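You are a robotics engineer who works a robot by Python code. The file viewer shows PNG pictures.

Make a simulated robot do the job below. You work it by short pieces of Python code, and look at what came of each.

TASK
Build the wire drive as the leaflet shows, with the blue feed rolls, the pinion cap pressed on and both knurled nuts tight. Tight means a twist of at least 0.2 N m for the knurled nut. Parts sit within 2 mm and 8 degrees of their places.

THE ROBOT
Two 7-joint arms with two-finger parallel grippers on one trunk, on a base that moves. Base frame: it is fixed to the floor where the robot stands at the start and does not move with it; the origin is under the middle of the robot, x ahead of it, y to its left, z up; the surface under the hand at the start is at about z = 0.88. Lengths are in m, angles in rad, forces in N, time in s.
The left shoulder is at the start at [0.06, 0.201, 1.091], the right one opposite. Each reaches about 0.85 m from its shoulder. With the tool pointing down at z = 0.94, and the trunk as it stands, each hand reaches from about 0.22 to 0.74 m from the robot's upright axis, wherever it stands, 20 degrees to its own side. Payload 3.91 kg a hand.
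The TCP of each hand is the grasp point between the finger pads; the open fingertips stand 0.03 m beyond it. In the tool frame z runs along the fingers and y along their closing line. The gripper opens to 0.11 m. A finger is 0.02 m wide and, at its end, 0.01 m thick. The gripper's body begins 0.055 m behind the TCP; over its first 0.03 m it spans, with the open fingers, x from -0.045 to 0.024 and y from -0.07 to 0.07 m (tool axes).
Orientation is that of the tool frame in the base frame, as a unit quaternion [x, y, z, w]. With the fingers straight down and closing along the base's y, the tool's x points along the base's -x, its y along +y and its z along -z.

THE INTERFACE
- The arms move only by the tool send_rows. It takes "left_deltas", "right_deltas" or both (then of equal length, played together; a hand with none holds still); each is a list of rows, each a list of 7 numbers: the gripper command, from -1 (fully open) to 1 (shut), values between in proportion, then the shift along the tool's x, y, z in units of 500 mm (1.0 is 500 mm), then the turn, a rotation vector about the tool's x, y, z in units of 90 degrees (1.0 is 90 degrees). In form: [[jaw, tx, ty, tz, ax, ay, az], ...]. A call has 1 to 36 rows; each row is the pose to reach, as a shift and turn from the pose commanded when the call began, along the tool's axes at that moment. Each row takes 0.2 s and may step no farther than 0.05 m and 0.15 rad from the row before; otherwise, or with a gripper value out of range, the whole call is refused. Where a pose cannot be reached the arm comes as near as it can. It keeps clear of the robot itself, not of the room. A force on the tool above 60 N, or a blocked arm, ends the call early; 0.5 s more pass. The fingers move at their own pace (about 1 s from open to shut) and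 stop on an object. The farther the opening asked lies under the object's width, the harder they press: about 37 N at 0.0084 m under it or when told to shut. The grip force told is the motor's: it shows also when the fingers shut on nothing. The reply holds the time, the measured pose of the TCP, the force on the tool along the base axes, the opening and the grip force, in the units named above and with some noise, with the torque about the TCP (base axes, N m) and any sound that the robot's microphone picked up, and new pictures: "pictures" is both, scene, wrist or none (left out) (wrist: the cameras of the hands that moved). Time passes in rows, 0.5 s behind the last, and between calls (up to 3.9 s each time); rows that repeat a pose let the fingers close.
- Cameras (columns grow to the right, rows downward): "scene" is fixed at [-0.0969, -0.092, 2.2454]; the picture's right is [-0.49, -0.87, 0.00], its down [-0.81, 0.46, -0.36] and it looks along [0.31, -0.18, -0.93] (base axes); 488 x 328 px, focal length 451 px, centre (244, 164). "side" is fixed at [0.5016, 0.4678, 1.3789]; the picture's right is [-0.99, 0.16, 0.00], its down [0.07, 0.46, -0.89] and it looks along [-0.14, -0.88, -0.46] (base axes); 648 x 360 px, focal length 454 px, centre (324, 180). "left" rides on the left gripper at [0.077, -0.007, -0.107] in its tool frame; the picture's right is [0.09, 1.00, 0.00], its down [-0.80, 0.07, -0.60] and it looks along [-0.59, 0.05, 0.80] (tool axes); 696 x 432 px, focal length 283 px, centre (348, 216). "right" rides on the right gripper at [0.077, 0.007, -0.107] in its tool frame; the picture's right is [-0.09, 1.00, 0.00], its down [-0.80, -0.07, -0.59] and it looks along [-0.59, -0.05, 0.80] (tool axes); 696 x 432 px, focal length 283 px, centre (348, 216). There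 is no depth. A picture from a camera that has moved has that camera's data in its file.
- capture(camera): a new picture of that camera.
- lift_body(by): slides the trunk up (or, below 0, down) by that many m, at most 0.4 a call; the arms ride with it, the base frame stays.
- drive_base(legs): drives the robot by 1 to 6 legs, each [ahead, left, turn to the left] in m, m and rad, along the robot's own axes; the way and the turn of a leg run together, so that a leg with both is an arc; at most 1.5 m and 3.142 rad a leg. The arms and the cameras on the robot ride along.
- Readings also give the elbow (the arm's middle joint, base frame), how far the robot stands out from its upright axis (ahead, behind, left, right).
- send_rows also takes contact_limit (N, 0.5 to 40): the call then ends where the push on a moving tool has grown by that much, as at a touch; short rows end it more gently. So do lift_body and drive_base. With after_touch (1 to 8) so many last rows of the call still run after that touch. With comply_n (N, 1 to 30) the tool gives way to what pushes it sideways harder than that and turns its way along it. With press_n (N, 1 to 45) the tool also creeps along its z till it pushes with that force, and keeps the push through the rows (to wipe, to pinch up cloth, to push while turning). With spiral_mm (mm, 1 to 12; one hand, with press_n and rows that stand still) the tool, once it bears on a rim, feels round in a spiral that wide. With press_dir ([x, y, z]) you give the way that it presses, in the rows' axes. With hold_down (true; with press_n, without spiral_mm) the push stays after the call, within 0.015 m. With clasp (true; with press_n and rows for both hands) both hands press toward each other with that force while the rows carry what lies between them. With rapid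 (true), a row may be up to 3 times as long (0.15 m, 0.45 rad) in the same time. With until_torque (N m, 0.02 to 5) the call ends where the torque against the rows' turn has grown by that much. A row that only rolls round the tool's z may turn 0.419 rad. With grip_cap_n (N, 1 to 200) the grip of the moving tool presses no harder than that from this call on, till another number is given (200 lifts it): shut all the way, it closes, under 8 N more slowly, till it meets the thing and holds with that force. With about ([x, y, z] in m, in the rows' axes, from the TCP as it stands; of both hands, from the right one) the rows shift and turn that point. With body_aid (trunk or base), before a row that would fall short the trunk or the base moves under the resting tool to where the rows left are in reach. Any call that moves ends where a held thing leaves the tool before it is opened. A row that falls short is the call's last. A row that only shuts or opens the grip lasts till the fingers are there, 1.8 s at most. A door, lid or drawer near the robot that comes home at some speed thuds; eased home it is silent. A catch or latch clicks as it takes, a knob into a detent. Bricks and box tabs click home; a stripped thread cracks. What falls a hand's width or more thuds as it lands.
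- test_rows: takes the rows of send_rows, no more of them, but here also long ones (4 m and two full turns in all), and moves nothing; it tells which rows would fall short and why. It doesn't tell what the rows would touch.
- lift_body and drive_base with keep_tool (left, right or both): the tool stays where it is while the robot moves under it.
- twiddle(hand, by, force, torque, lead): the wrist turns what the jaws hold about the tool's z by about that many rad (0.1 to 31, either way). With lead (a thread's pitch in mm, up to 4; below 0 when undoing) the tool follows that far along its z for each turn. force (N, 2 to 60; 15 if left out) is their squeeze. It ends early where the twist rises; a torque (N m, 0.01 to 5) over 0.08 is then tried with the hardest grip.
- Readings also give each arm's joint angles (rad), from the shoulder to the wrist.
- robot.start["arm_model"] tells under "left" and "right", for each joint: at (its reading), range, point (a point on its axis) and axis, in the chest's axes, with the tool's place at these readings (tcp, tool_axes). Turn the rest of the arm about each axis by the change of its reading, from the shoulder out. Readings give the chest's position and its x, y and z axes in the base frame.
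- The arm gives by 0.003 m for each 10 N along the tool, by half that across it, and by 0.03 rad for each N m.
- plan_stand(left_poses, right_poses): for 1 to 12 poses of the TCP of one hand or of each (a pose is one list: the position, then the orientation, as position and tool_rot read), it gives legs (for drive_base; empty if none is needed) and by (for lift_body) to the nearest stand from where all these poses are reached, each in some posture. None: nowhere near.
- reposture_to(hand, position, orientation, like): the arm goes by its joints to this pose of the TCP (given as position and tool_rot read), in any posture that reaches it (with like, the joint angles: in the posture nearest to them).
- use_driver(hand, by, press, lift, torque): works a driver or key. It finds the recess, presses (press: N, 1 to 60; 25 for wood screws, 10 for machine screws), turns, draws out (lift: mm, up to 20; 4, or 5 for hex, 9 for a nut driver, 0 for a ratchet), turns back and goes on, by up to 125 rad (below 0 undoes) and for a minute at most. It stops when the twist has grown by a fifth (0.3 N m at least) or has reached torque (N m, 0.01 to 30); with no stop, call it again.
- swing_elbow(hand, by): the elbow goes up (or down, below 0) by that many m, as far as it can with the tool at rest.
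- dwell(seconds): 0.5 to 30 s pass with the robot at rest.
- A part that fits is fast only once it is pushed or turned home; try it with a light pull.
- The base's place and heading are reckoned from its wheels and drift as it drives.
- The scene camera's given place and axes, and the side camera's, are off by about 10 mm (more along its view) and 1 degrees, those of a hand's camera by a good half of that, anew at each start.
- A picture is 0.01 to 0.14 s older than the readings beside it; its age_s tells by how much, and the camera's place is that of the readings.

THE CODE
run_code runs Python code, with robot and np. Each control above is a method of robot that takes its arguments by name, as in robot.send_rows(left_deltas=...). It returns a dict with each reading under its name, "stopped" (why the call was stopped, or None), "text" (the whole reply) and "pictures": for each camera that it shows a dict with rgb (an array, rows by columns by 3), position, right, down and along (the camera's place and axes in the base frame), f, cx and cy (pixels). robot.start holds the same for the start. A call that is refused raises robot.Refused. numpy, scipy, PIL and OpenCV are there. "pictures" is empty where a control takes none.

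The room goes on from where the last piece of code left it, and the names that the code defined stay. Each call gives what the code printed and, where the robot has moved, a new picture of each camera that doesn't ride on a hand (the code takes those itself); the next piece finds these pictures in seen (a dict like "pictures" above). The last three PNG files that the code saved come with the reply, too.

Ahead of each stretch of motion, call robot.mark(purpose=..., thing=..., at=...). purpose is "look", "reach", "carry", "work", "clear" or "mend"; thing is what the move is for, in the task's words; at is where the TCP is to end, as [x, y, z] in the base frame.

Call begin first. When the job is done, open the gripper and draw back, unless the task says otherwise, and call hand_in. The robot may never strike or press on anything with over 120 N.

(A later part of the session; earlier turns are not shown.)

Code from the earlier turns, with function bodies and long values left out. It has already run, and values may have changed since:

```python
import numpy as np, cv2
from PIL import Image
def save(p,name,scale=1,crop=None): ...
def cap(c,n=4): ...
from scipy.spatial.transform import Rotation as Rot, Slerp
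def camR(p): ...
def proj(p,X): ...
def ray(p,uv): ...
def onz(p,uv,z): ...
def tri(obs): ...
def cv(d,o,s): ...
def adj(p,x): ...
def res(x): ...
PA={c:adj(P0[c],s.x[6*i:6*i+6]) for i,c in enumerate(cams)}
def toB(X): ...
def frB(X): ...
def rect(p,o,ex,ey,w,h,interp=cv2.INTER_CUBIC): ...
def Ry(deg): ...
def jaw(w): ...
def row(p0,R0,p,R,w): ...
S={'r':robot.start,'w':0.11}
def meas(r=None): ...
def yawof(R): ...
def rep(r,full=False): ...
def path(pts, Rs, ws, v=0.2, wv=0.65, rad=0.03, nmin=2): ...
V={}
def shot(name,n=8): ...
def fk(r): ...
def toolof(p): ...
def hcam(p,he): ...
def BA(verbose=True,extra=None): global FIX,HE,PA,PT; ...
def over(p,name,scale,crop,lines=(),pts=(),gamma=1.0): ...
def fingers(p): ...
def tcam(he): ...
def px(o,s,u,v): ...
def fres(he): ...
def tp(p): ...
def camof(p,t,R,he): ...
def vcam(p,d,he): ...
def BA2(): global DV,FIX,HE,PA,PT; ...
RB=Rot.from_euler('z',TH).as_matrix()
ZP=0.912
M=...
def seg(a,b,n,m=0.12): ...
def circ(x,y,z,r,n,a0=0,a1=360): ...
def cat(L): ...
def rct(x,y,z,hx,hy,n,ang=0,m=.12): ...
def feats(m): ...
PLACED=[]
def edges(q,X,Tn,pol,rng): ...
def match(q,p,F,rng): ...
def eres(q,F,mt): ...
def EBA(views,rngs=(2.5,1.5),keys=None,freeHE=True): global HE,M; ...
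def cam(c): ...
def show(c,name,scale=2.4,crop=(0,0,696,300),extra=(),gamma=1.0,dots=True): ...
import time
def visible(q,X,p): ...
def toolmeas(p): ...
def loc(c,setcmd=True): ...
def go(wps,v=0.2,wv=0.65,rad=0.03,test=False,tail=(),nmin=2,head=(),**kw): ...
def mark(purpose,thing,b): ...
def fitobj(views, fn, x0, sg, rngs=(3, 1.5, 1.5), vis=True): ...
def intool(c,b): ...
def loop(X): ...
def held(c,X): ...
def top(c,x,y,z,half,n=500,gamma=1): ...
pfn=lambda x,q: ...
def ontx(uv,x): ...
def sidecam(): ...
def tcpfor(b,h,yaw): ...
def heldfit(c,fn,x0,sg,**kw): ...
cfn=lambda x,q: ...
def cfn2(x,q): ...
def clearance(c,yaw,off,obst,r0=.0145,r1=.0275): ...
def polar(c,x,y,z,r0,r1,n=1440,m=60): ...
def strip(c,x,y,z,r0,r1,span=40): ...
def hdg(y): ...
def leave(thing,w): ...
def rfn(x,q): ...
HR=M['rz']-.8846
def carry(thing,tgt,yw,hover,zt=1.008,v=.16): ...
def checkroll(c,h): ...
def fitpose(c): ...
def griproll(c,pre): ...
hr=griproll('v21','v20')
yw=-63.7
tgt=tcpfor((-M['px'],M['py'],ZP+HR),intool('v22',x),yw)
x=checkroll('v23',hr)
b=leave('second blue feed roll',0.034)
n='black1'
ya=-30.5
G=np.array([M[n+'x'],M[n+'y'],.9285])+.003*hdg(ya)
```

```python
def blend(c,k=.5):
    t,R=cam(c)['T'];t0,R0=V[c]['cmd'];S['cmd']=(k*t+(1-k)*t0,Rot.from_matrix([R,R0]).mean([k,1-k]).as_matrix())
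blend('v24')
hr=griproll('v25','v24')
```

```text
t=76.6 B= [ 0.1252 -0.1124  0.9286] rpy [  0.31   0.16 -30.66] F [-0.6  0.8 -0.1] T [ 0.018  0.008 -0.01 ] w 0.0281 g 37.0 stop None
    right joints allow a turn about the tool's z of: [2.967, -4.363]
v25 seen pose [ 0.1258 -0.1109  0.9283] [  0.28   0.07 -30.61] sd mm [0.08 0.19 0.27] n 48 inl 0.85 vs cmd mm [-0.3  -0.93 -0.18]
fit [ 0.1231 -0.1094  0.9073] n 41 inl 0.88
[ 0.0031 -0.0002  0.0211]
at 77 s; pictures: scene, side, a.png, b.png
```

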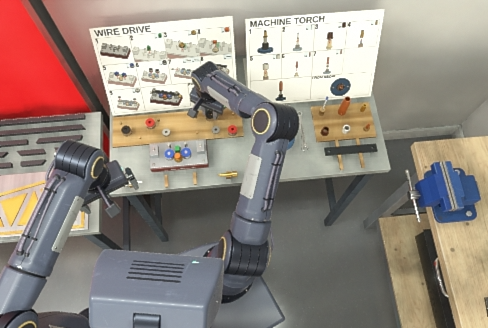

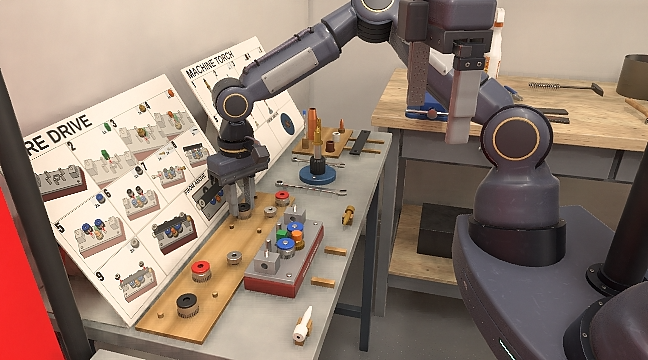

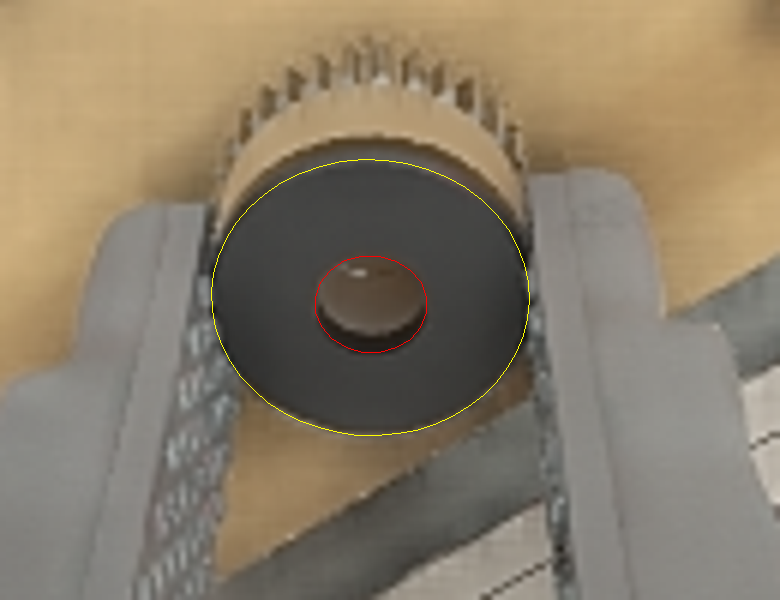

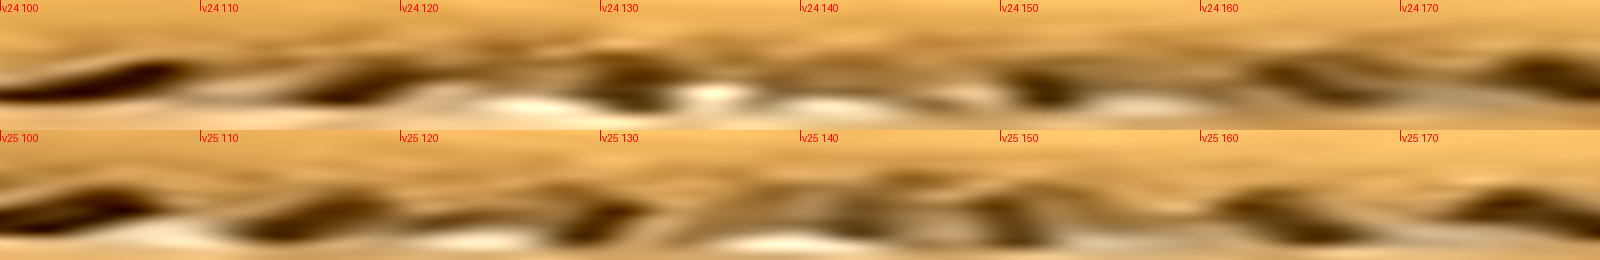

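```python
yw=-22.4;tgt=tcpfor((M['px'],-M['py'],ZP+HR),hr,yw);print(tgt)
blend('v25')
carry('first black pressure roll',tgt,yw,.0305)
loc('v26');x=checkroll('v26',hr)
```

```text
[ 0.0183 -0.027   0.9557]
t=79.1 B= [ 0.0173 -0.0282  0.9863] rpy [ -0.3    0.12 -22.45] F [ 0.1 -0.2 -0.4] T [ 0.013 -0.005  0.05 ] w 0.0281 g 36.5 stop None
    right joints allow a turn about the tool's z of: [2.618, -4.538]
v26 seen pose [ 0.0174 -0.0267  0.9865] [ -0.27   0.07 -22.44] sd mm [0.05 0.05 0.07] n 270 inl 0.89 vs cmd mm [-0.85  0.24  0.32]
fit [ 0.0145 -0.0258  0.9655] n 41 inl 0.88
roll top [ 0.0145 -0.0258  0.9655] in tool [ 0.003  -0.0002  0.0211]
at 79 s; pictures: scene, side, a.png
```

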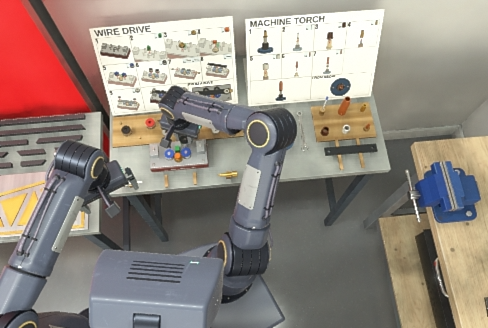

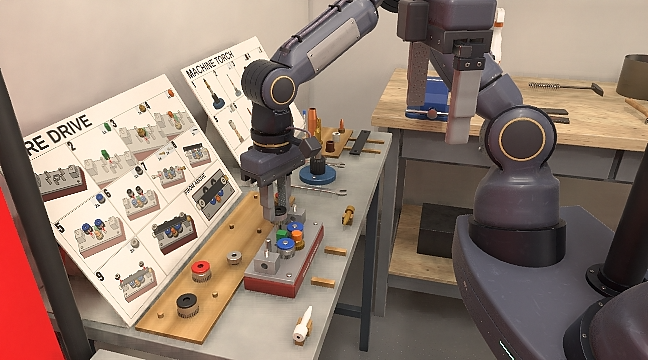

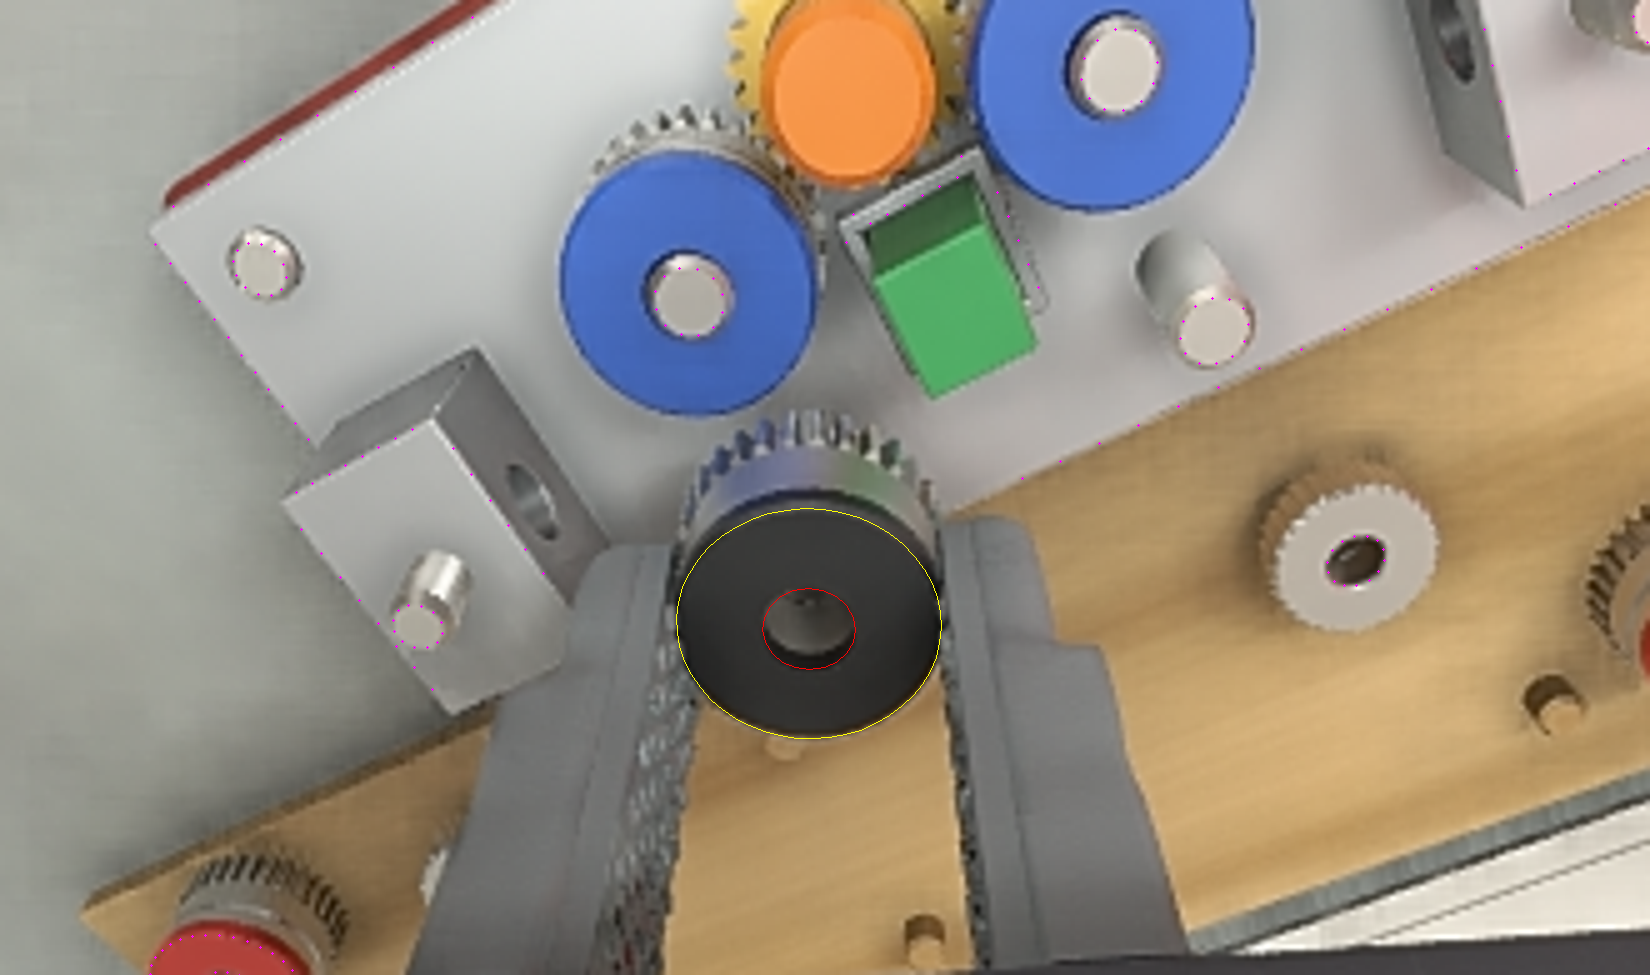

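```python
r=go([(tgt+[0,0,.0278],yw,None),(tgt+[0,0,-.003],yw,None)],v=0.012,rad=.001,contact_limit=6)
loc('v27');x=checkroll('v27',hr)
Image.fromarray(np.vstack([strip(c,M['black2x'],M['black2y'],.8846,.011,.019) for c in['v2','v3','v10','v20']])).save('b.png')
```

```text
t=83.0 B= [ 0.0183 -0.0277  0.9569] rpy [  0.21   0.09 -22.41] F [-0.9  0.7 -0.7] T [ 0.017  0.062 -0.04 ] w 0.0281 g 37.0 stop stopped in row 17 (right hand): the force on the tool changed by as much as was asked; the commanded pose now lies on the row's line, as far along as the tool got
    right joints allow a turn about the tool's z of: [2.618, -4.538] | stopped in row 17 (right hand): the force on the tool changed by as much as was asked; the commanded pose now lies on the row's line, as far along as the tool got
v27 seen pose [ 0.0185 -0.0272  0.9563] [  0.22  -0.04 -22.45] sd mm [0.03 0.04 0.06] n 233 inl 0.9 vs cmd mm None
fit [ 0.0157 -0.0262  0.9352] n 45 inl 0.64
roll top [ 0.0157 -0.0262  0.9352] in tool [ 0.003  -0.0002  0.0211]
at 83 s; pictures: scene, side, a.png, b.png
```

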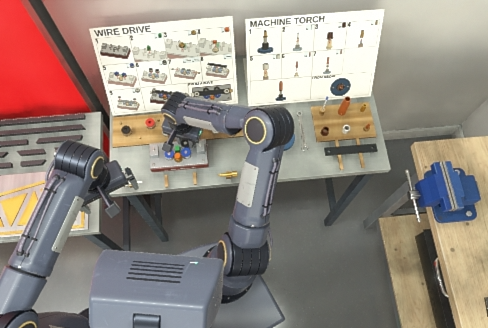

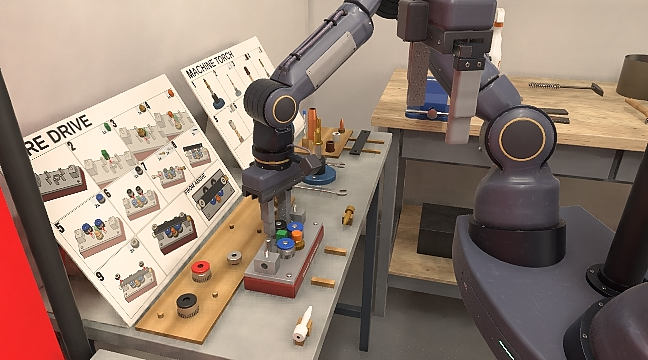

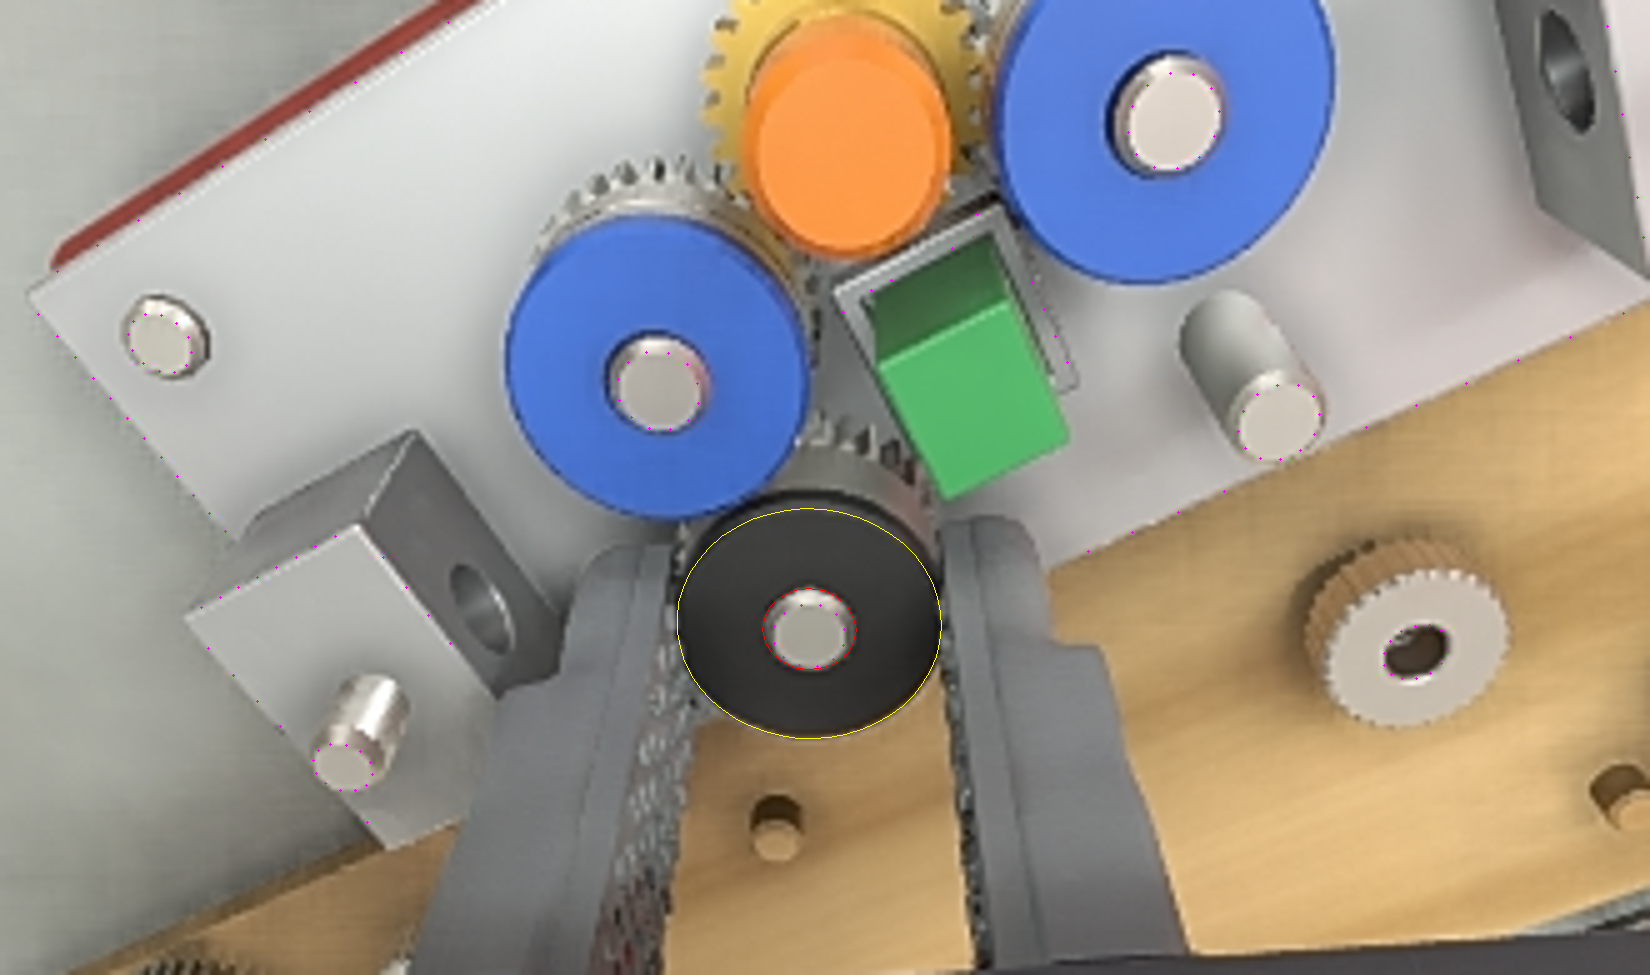

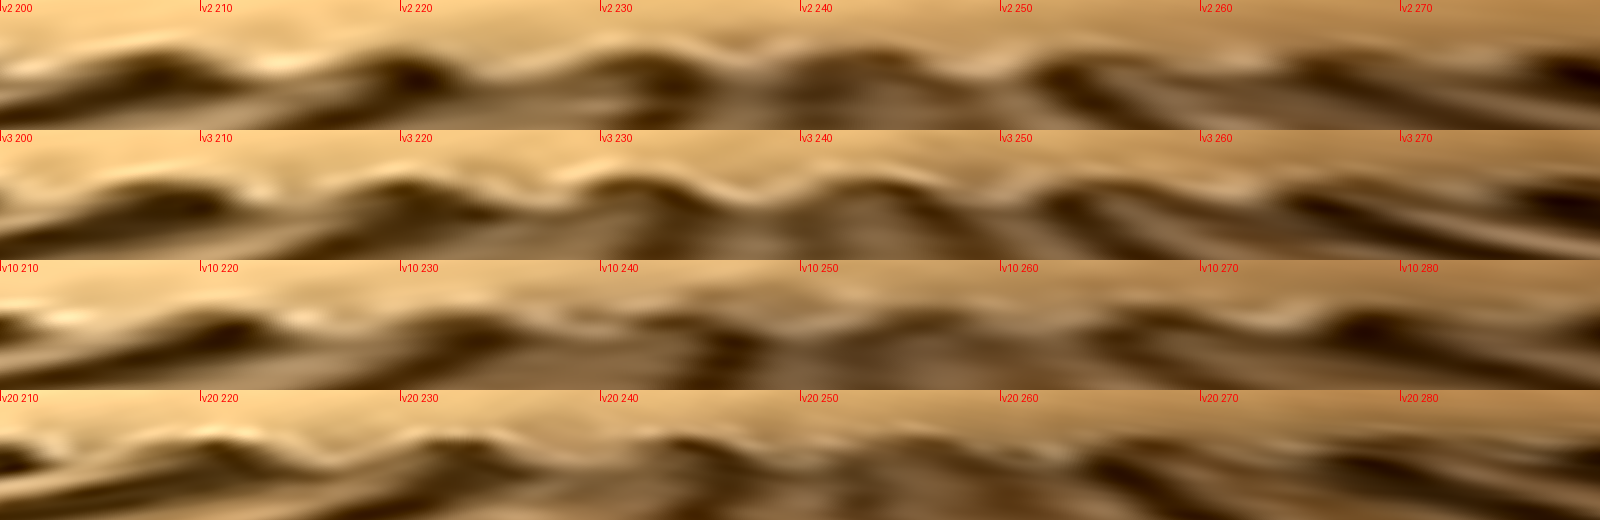

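```python
b=leave('first black pressure roll',0.034);PLACED.append((M['px'],-M['py'],.0168,0,ZP+.024))
n='black2';ya=16.6;G=np.array([M[n+'x'],M[n+'y'],.9285])+.003*hdg(ya)
mark('reach','second black pressure roll',G)
r=go([((b[0],b[1],1.0),None,0.034),((G[0],G[1],0.997),ya,0.041),((G[0],G[1],0.946),ya,0.041)],v=0.17,rad=.025)
loc('v28')
show('v28','a.png',2)
```

```text
t=83.9 B= [ 0.0193 -0.0284  0.957 ] rpy [  0.17   0.19 -22.41] F [ 0.1  0.4 -0.1] T [ 0.013 -0.005  0.01 ] w 0.0343 g 0.1 stop None
    right joints allow a turn about the tool's z of: [2.618, -4.538]
t=86.6 B= [0.0962 0.1652 0.9478] rpy [-0.22 -0.13 16.72] F [ 0.  -0.5  0.8] T [0.038 0.038 0.01 ] w 0.0403 g 0.0 stop None
    right joints allow a turn about the tool's z of: [2.443, -3.84]
v28 seen pose [0.095  0.1661 0.947 ] [-0.23 -0.2  16.68] sd mm [0.11 0.08 0.17] n 83 inl 0.7 vs cmd mm [-1.81 -0.09  1.01]
at 87 s; pictures: scene, side, a.png
```

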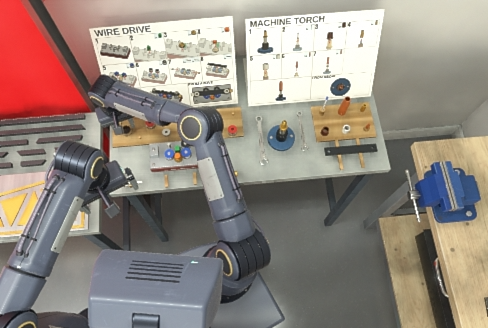

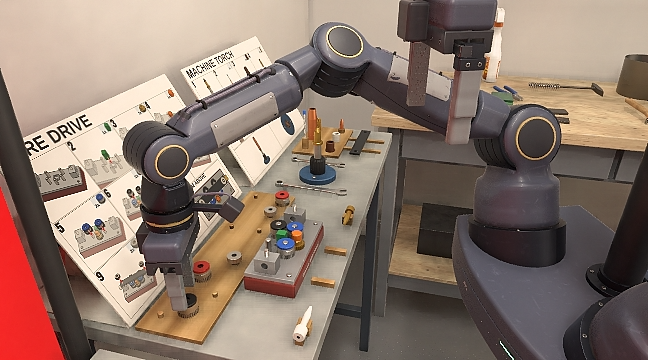

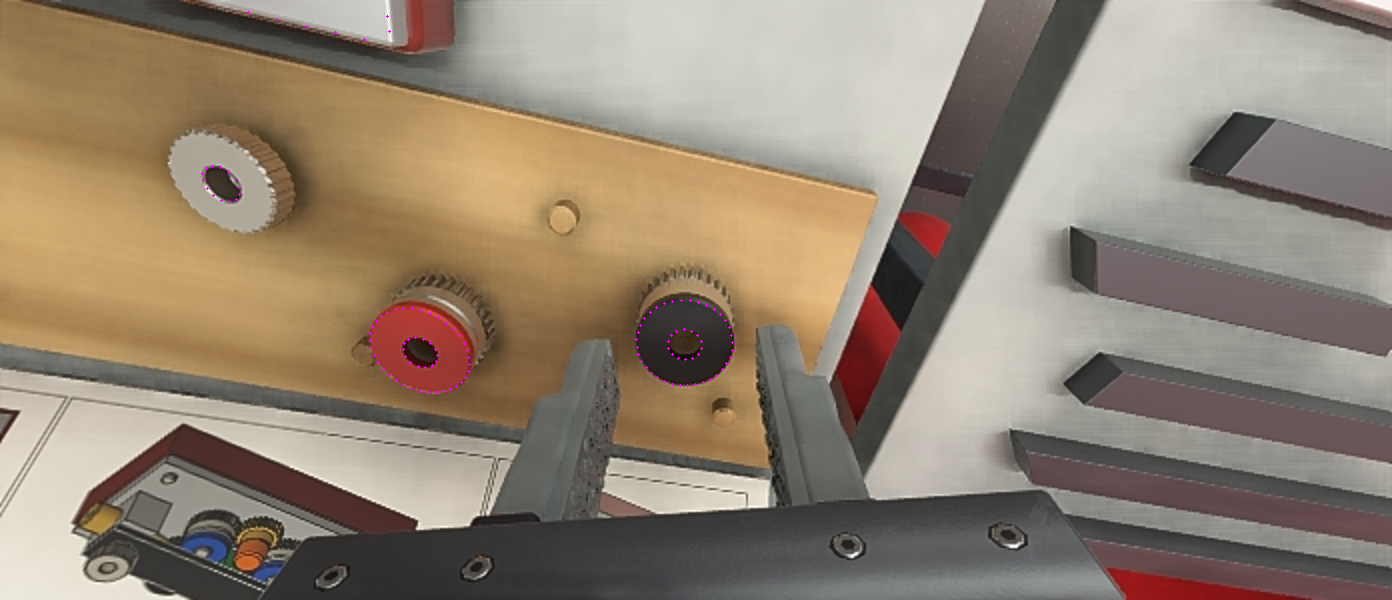

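```python
blend('v28',.7)
hr=griproll('v29','v28')
assert abs(S['r']['right_width']-.0283)<.0015 and abs(hr[0]-.003)<.002 and abs(hr[1])<.001
yw=23;tgt=tcpfor((M['px'],M['py'],ZP+HR),hr,yw);print(tgt)
blend('v29')
carry('second black pressure roll',tgt,yw,.0305)
loc('v30');x=checkroll('v30',hr)
```

```text
t=89.3 B= [0.0984 0.1663 0.9286] rpy [ 0.21  0.36 16.72] F [0.4 0.6 0.1] T [-0.001 -0.022  0.   ] w 0.0284 g 37.3 stop None
    right joints allow a turn about the tool's z of: [2.443, -3.665]
v29 seen pose [0.0973 0.1663 0.9283] [ 0.14  0.24 16.66] sd mm [0.12 0.13 0.2 ] n 51 inl 0.69 vs cmd mm [ 0.45  0.16 -0.21]
fit [0.0941 0.1652 0.9073] n 41 inl 0.68
[ 0.0033 -0.0002  0.021 ]
[0.0182 0.0275 0.9557]
t=91.9 B= [0.0189 0.026  0.9858] rpy [-0.12  0.11 22.8 ] F [-0.2  0.5 -0.9] T [ 0.    0.   -0.02] w 0.0284 g 37.1 stop None
    right joints allow a turn about the tool's z of: [3.316, -3.84]
v30 seen pose [0.0181 0.0257 0.9856] [-0.09 -0.05 22.79] sd mm [0.06 0.05 0.08] n 237 inl 0.87 vs cmd mm [-0.16 -1.73 -0.57]
fit [0.0151 0.0241 0.9646] n 41 inl 0.73
roll top [0.0151 0.0241 0.9646] in tool [ 0.0033 -0.0003  0.021 ]
at 92 s; pictures: scene, side, b.png, a.png
```

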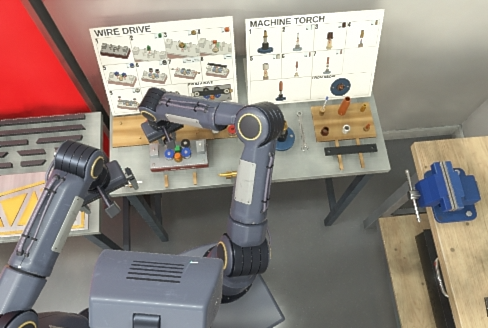

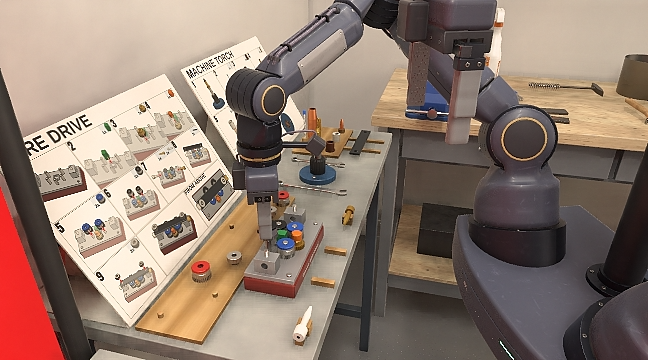

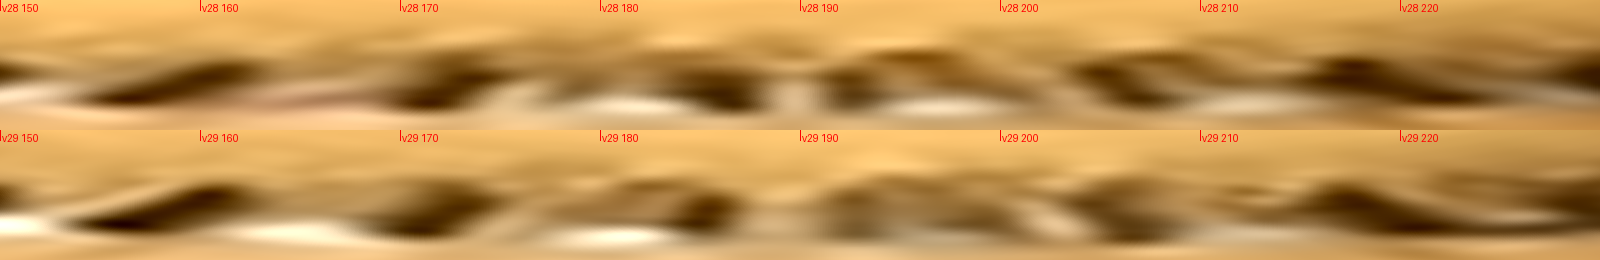

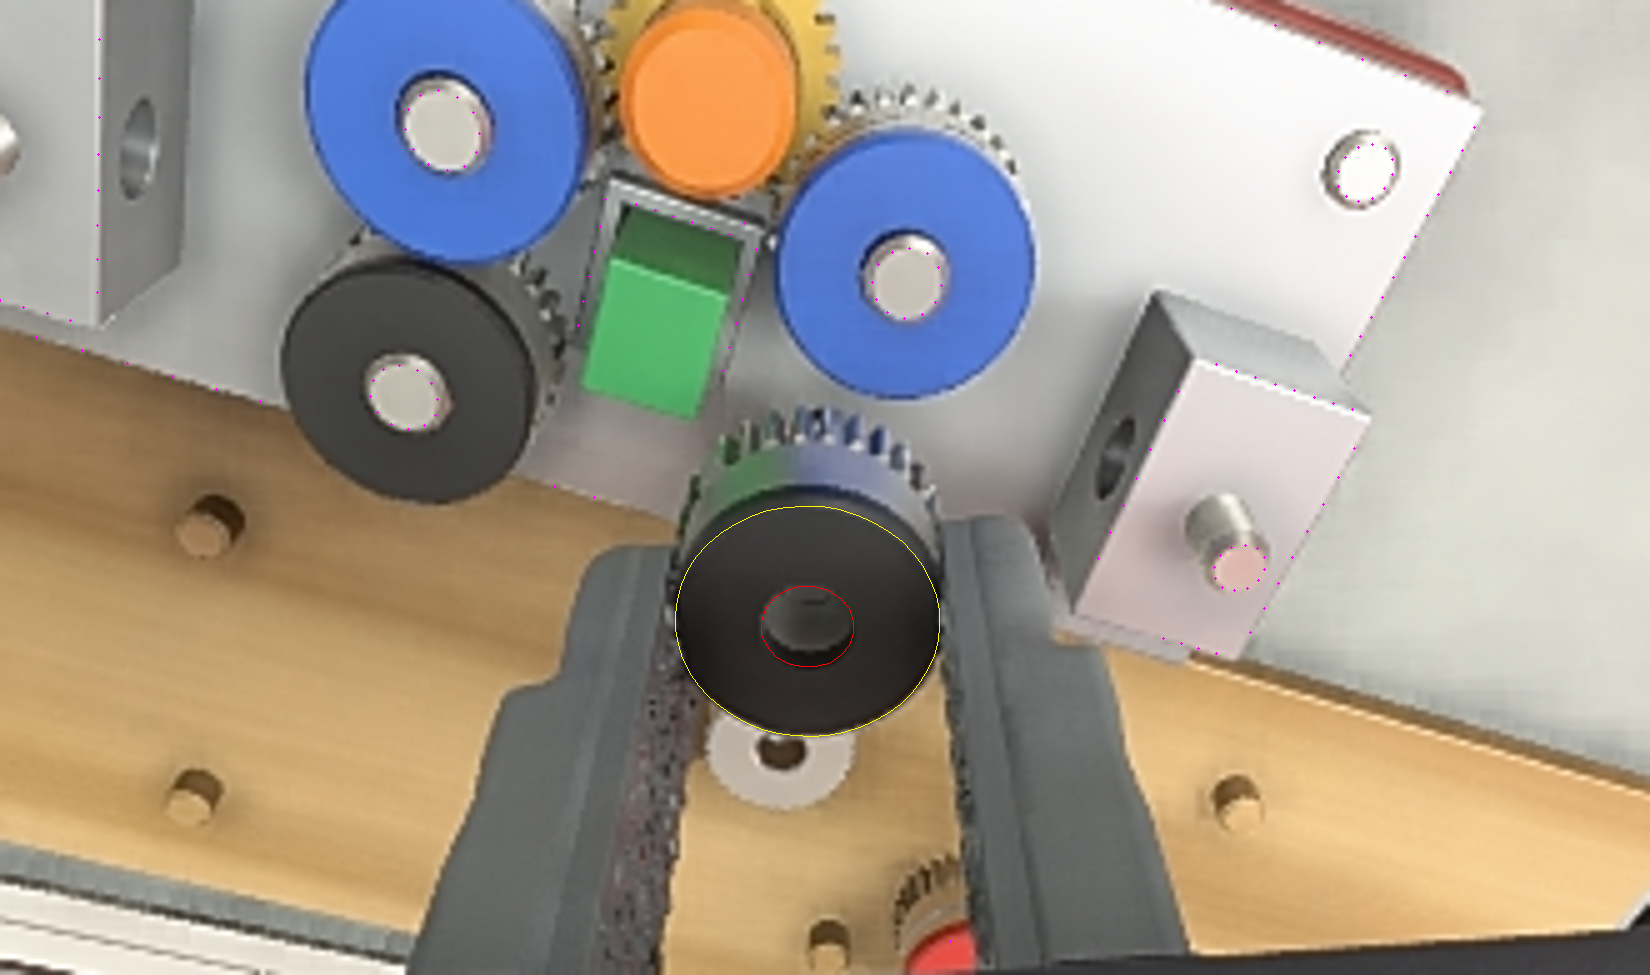

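```python
r=go([(tgt+[0,0,.0278],yw+1,None),(tgt+[0,0,-.003],yw+1,None)],v=0.012,rad=.001,contact_limit=6)
loc('v31');x=checkroll('v31',hr)
def face(c,y,half=.02,n=330):
    q=cam(c) if isinstance(c,str) else c
    a=rect(q,frB((-half,y,ZP+.013+half)),RB@[2*half/n,0,0],np.array([0,0,-2*half/n]),n,n);a[n//2,::4]=(255,0,0);a[::4,n//2]=(255,0,0);return a
Image.fromarray(np.vstack([np.hstack([face(c,M['by0']) for c in['v2','v3','v16','v27','v5']]),np.hstack([face(c,-M['by0']) for c in['v2','v3','v30','v31','v5']])])).save('b.png')
sd=sidecam()
Image.fromarray(np.vstack([np.hstack([top(c,-.085,yy,.895,.05) for c in['v0',PA['left'],sd]]) for yy in(.15,-.15)])).save('c.png')
```

```text
t=95.5 B= [0.0182 0.0289 0.9554] rpy [ 0.    0.34 24.06] F [-0.2 -1.7  3.9] T [-0.062  0.017  0.02 ] w 0.0284 g 36.6 stop None
    right joints allow a turn about the tool's z of: [3.316, -3.84]
v31 seen pose [0.0191 0.0281 0.9553] [-0.06  0.2  24.  ] sd mm [0.04 0.04 0.06] n 197 inl 0.88 vs cmd mm [0.88 0.65 2.56]
fit [0.016  0.0264 0.9342] n 47 inl 0.6
roll top [0.016  0.0264 0.9342] in tool [ 0.0034 -0.0003  0.021 ]
at 96 s; pictures: scene, side, a.png, b.png, c.png
```

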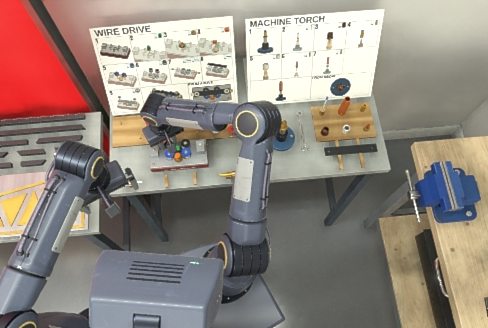

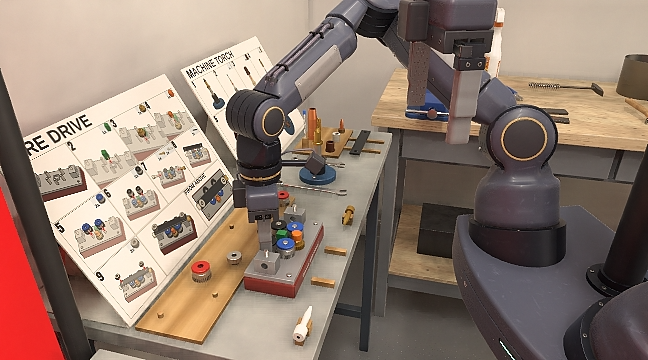

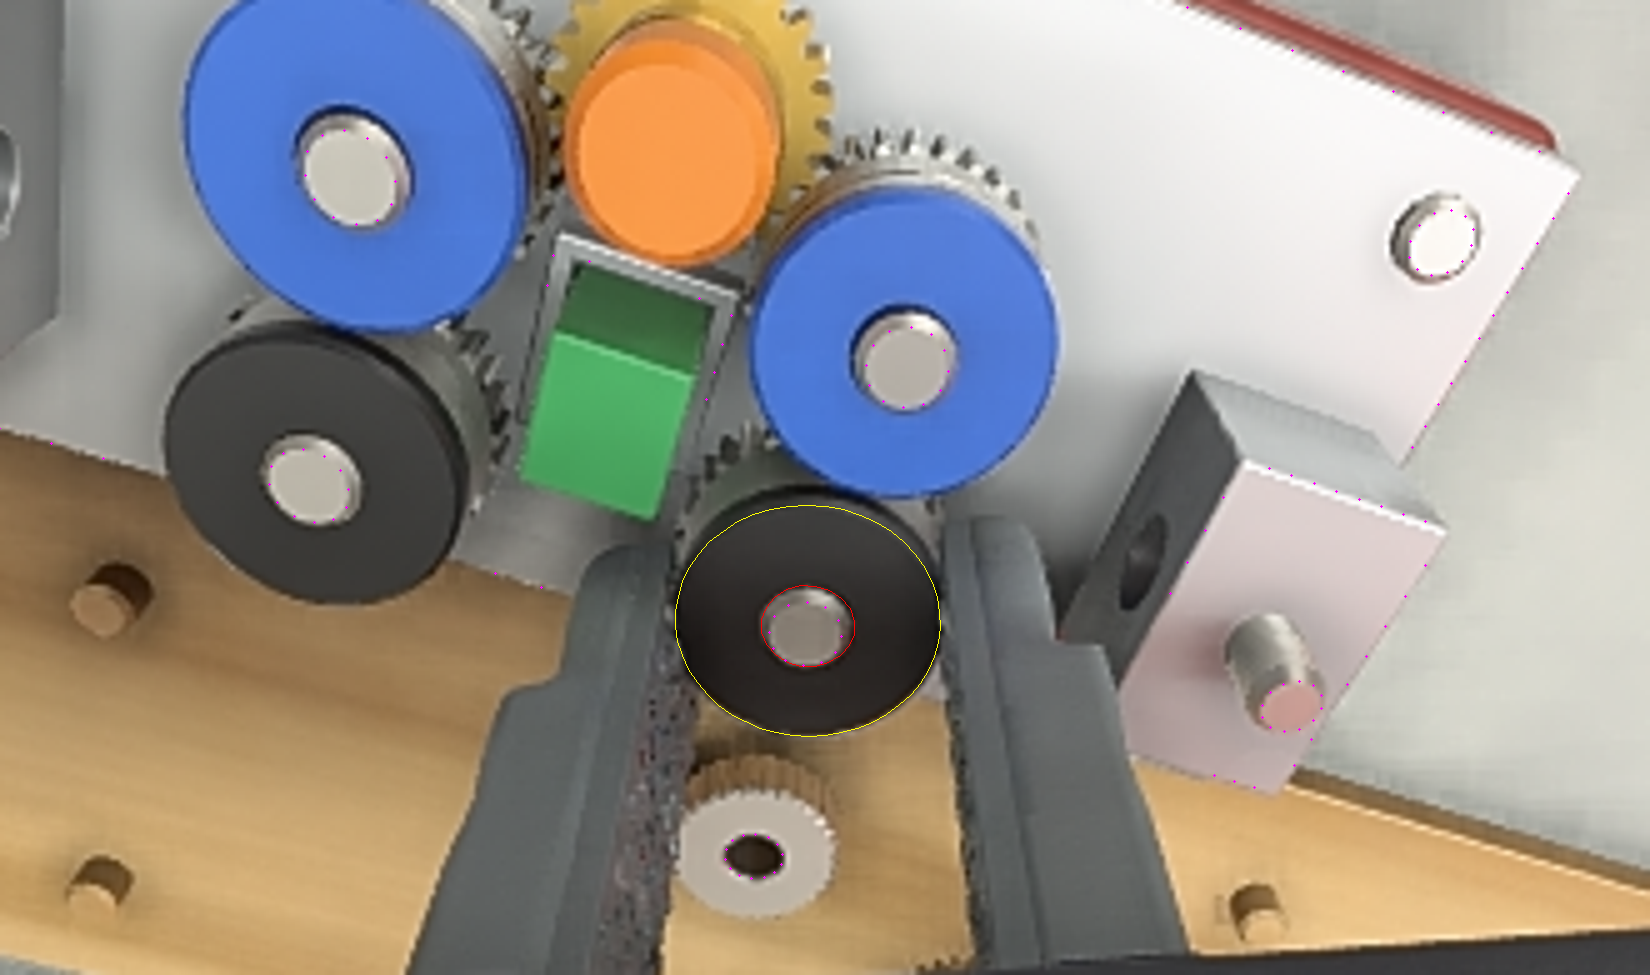

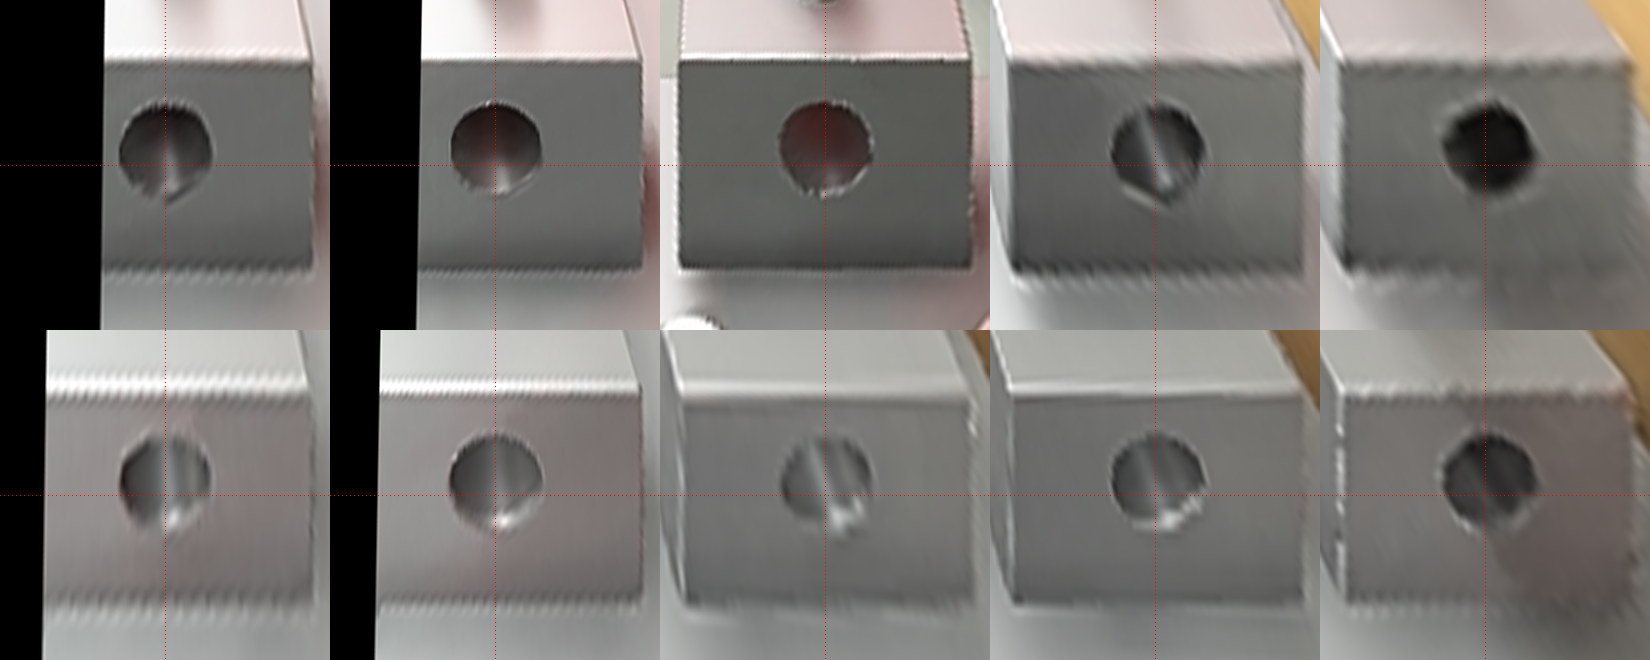

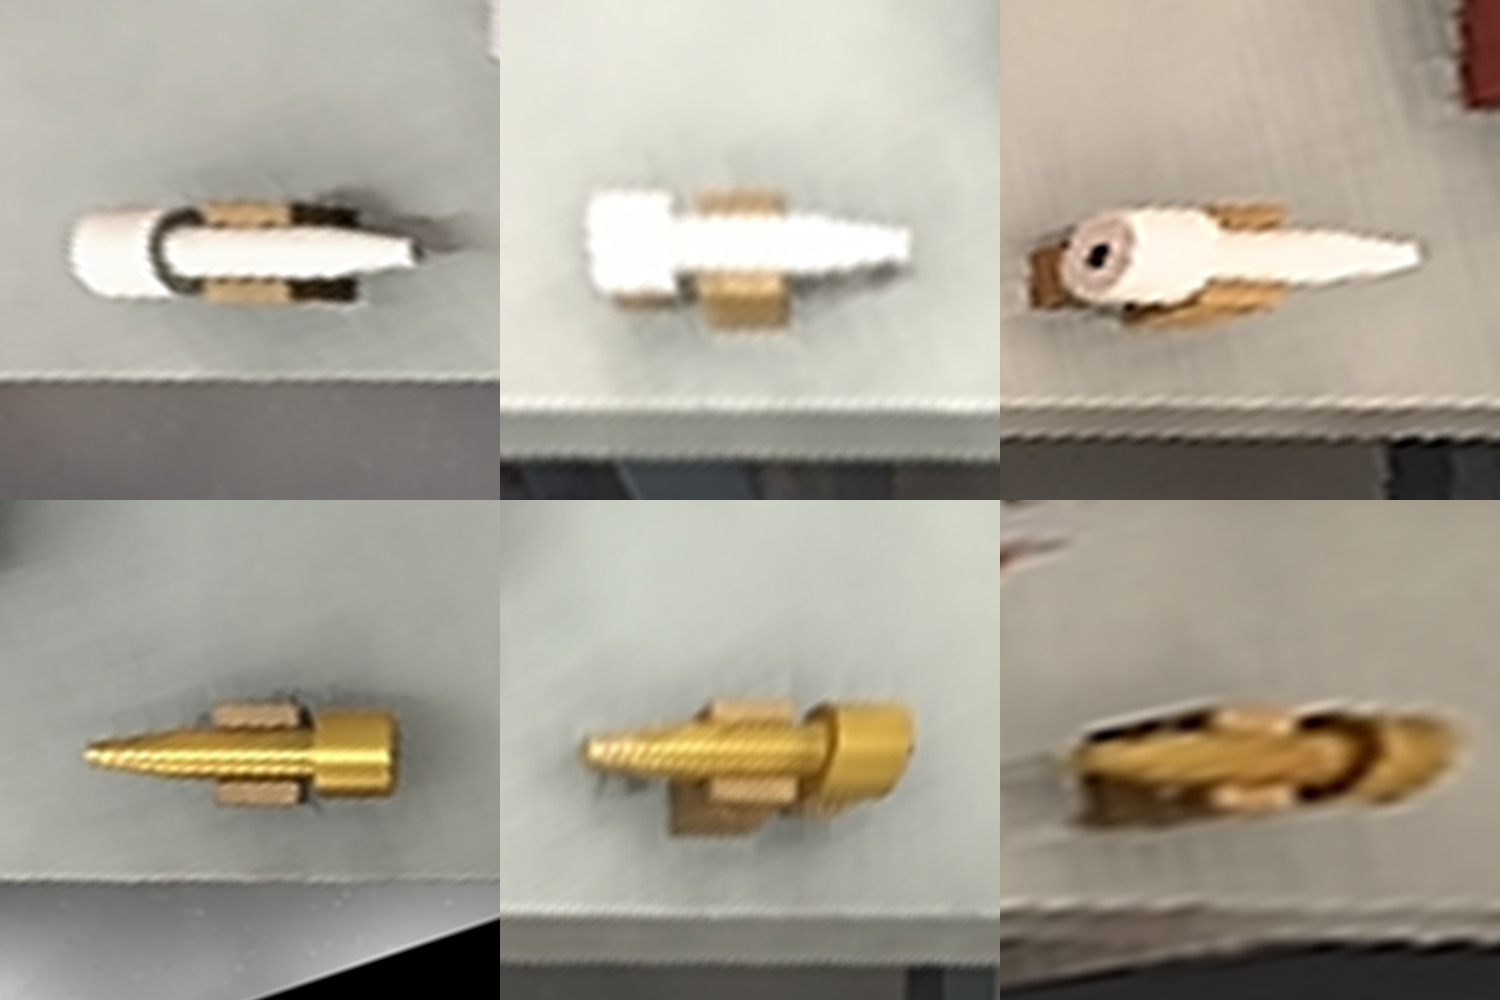

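```python
print(toB(S['r']['right_elbow']),toB(S['r']['left_position']),toB([.06,-.2,1.09]))
t0=time.time()
keys=[k for k in M if not k.startswith(('w','pinion','orange','oz','orr'))]
EBA(['v0','v1','v2','v3','v4','v6','v10','v12','v16','v18','v20','v22','v23','v26','v28','v30','v31'],(1.2,),keys);print(time.time()-t0)
S['cmd']=(cam('v31')['T'][0]+RB@[0,.0003,-.0015],Ry(24));b=toB(S['cmd'][0])
G=np.array([-.0853,.1765,.9205])
go([((b[0],b[1],1.005),None,0.034),((G[0],G[1],1.0),90,0.03),((G[0],G[1],0.945),90,0.03)],v=0.17,rad=.025,test=True)
```

```text
[-0.1084 -0.2224  1.2948] [-0.2342  0.1293  1.242 ] [-0.3746 -0.1674  1.09  ]
cost 501.4369298818358 4350 HE [ 0.0037  0.0027 -0.006  -0.0031  0.0013 -0.0009] bias [ 0.0002  0.     -0.0007 -0.0009 -0.0027  0.0005]
v0 [ 0.0004 -0.0001 -0.0015 -0.002  -0.0021 -0.0004]
v1 [ 0.0003  0.0004 -0.0004 -0.0011 -0.0031  0.0003]
v2 [ 0.0001  0.0003 -0.0005 -0.0018 -0.004   0.0004]
v3 [ 0.0003 -0.001  -0.0009 -0.0007 -0.0024  0.0013]
v4 [ 0.0001 -0.0004 -0.0017 -0.0005 -0.0026 -0.0008]
v6 [ 0.0002  0.0005 -0.0018 -0.0007 -0.0028  0.0014]
v10 [-0.0002  0.0002 -0.     -0.0014 -0.0028  0.0002]
v12 [-0.0001 -0.0001 -0.0005  0.0005 -0.0027 -0.0001]
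v16 [ 0.0007  0.0006  0.0001 -0.0019 -0.0029 -0.0001]
v18 [-0.0001 -0.0008 -0.0009 -0.0017 -0.0035  0.0003]
v20 [-0.      0.0002 -0.0003 -0.0008 -0.0031  0.0002]
v22 [ 0.0007  0.001  -0.0012 -0.0006 -0.0024  0.0008]
v23 [ 0.0006  0.0007 -0.0011 -0.0011 -0.0031  0.002 ]
v26 [ 0.0003  0.0005 -0.0001 -0.0012 -0.0022  0.001 ]
v28 [-0.001  -0.0003 -0.0004 -0.0016 -0.0025  0.0006]
v30 [-0.0001 -0.001  -0.0009  0.0001 -0.0022  0.0012]
v31 [ 0.0011  0.      0.0008 -0.0001 -0.003   0.0004]
{'xf': -0.0496, 'xb': 0.0337, 'hy': 0.0891, 'bx': 0.0176, 'by0': 0.0602, 'by1': 0.0835, 'bz': 0.0259, 'kx': 0.0106, 'ky': 0.0095, 'kz': 0.006, 'kxi': 0.0087, 'kyi': 0.0077, 'px': 0.0153, 'py': 0.0259, 'pz': 0.0255, 'prf': 0.0039, 'sx': -0.0263, 'sz': 0.0241, 'sh': 0.0028, 'ty': 0.0718, 'tz': 0.0388, 'tr': 0.003, 'cx': -0.0388, 'cy': 0.0778, 'cz': 0.0033, 'cr': 0.0033, 'rz': 0.9074, 'rh': 0.0051, 'ro': 0.0143, 'nz': 0.9001, 'nh': 0.0044, 'gz': 0.9088, 'ghx': 0.0079, 'ghy': 0.0068, 'ga': 0.0411, 'redRx': 0.0631, 'redRy': -0.1776, 'redLx': 0.1127, 'redLy': 0.0871, 'blue1x': 0.0701, 'blue1y': -0.0619, 'blue2x': 0.1234, 'blue2y': -0.02, 'black1x': 0.1235, 'black1y': -0.1085, 'black2x': 0.0938, 'black2y': 0.1648, 'nut1x': 0.07, 'nut1y': -0.1238, 'nut2x': 0.076, 'nut2y': 0.0369, 'greenx': 0.071, 'greeny': -0.0196}
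23.140488624572754
15 every row is in reach
at 96 s; pictures: scene, side
```

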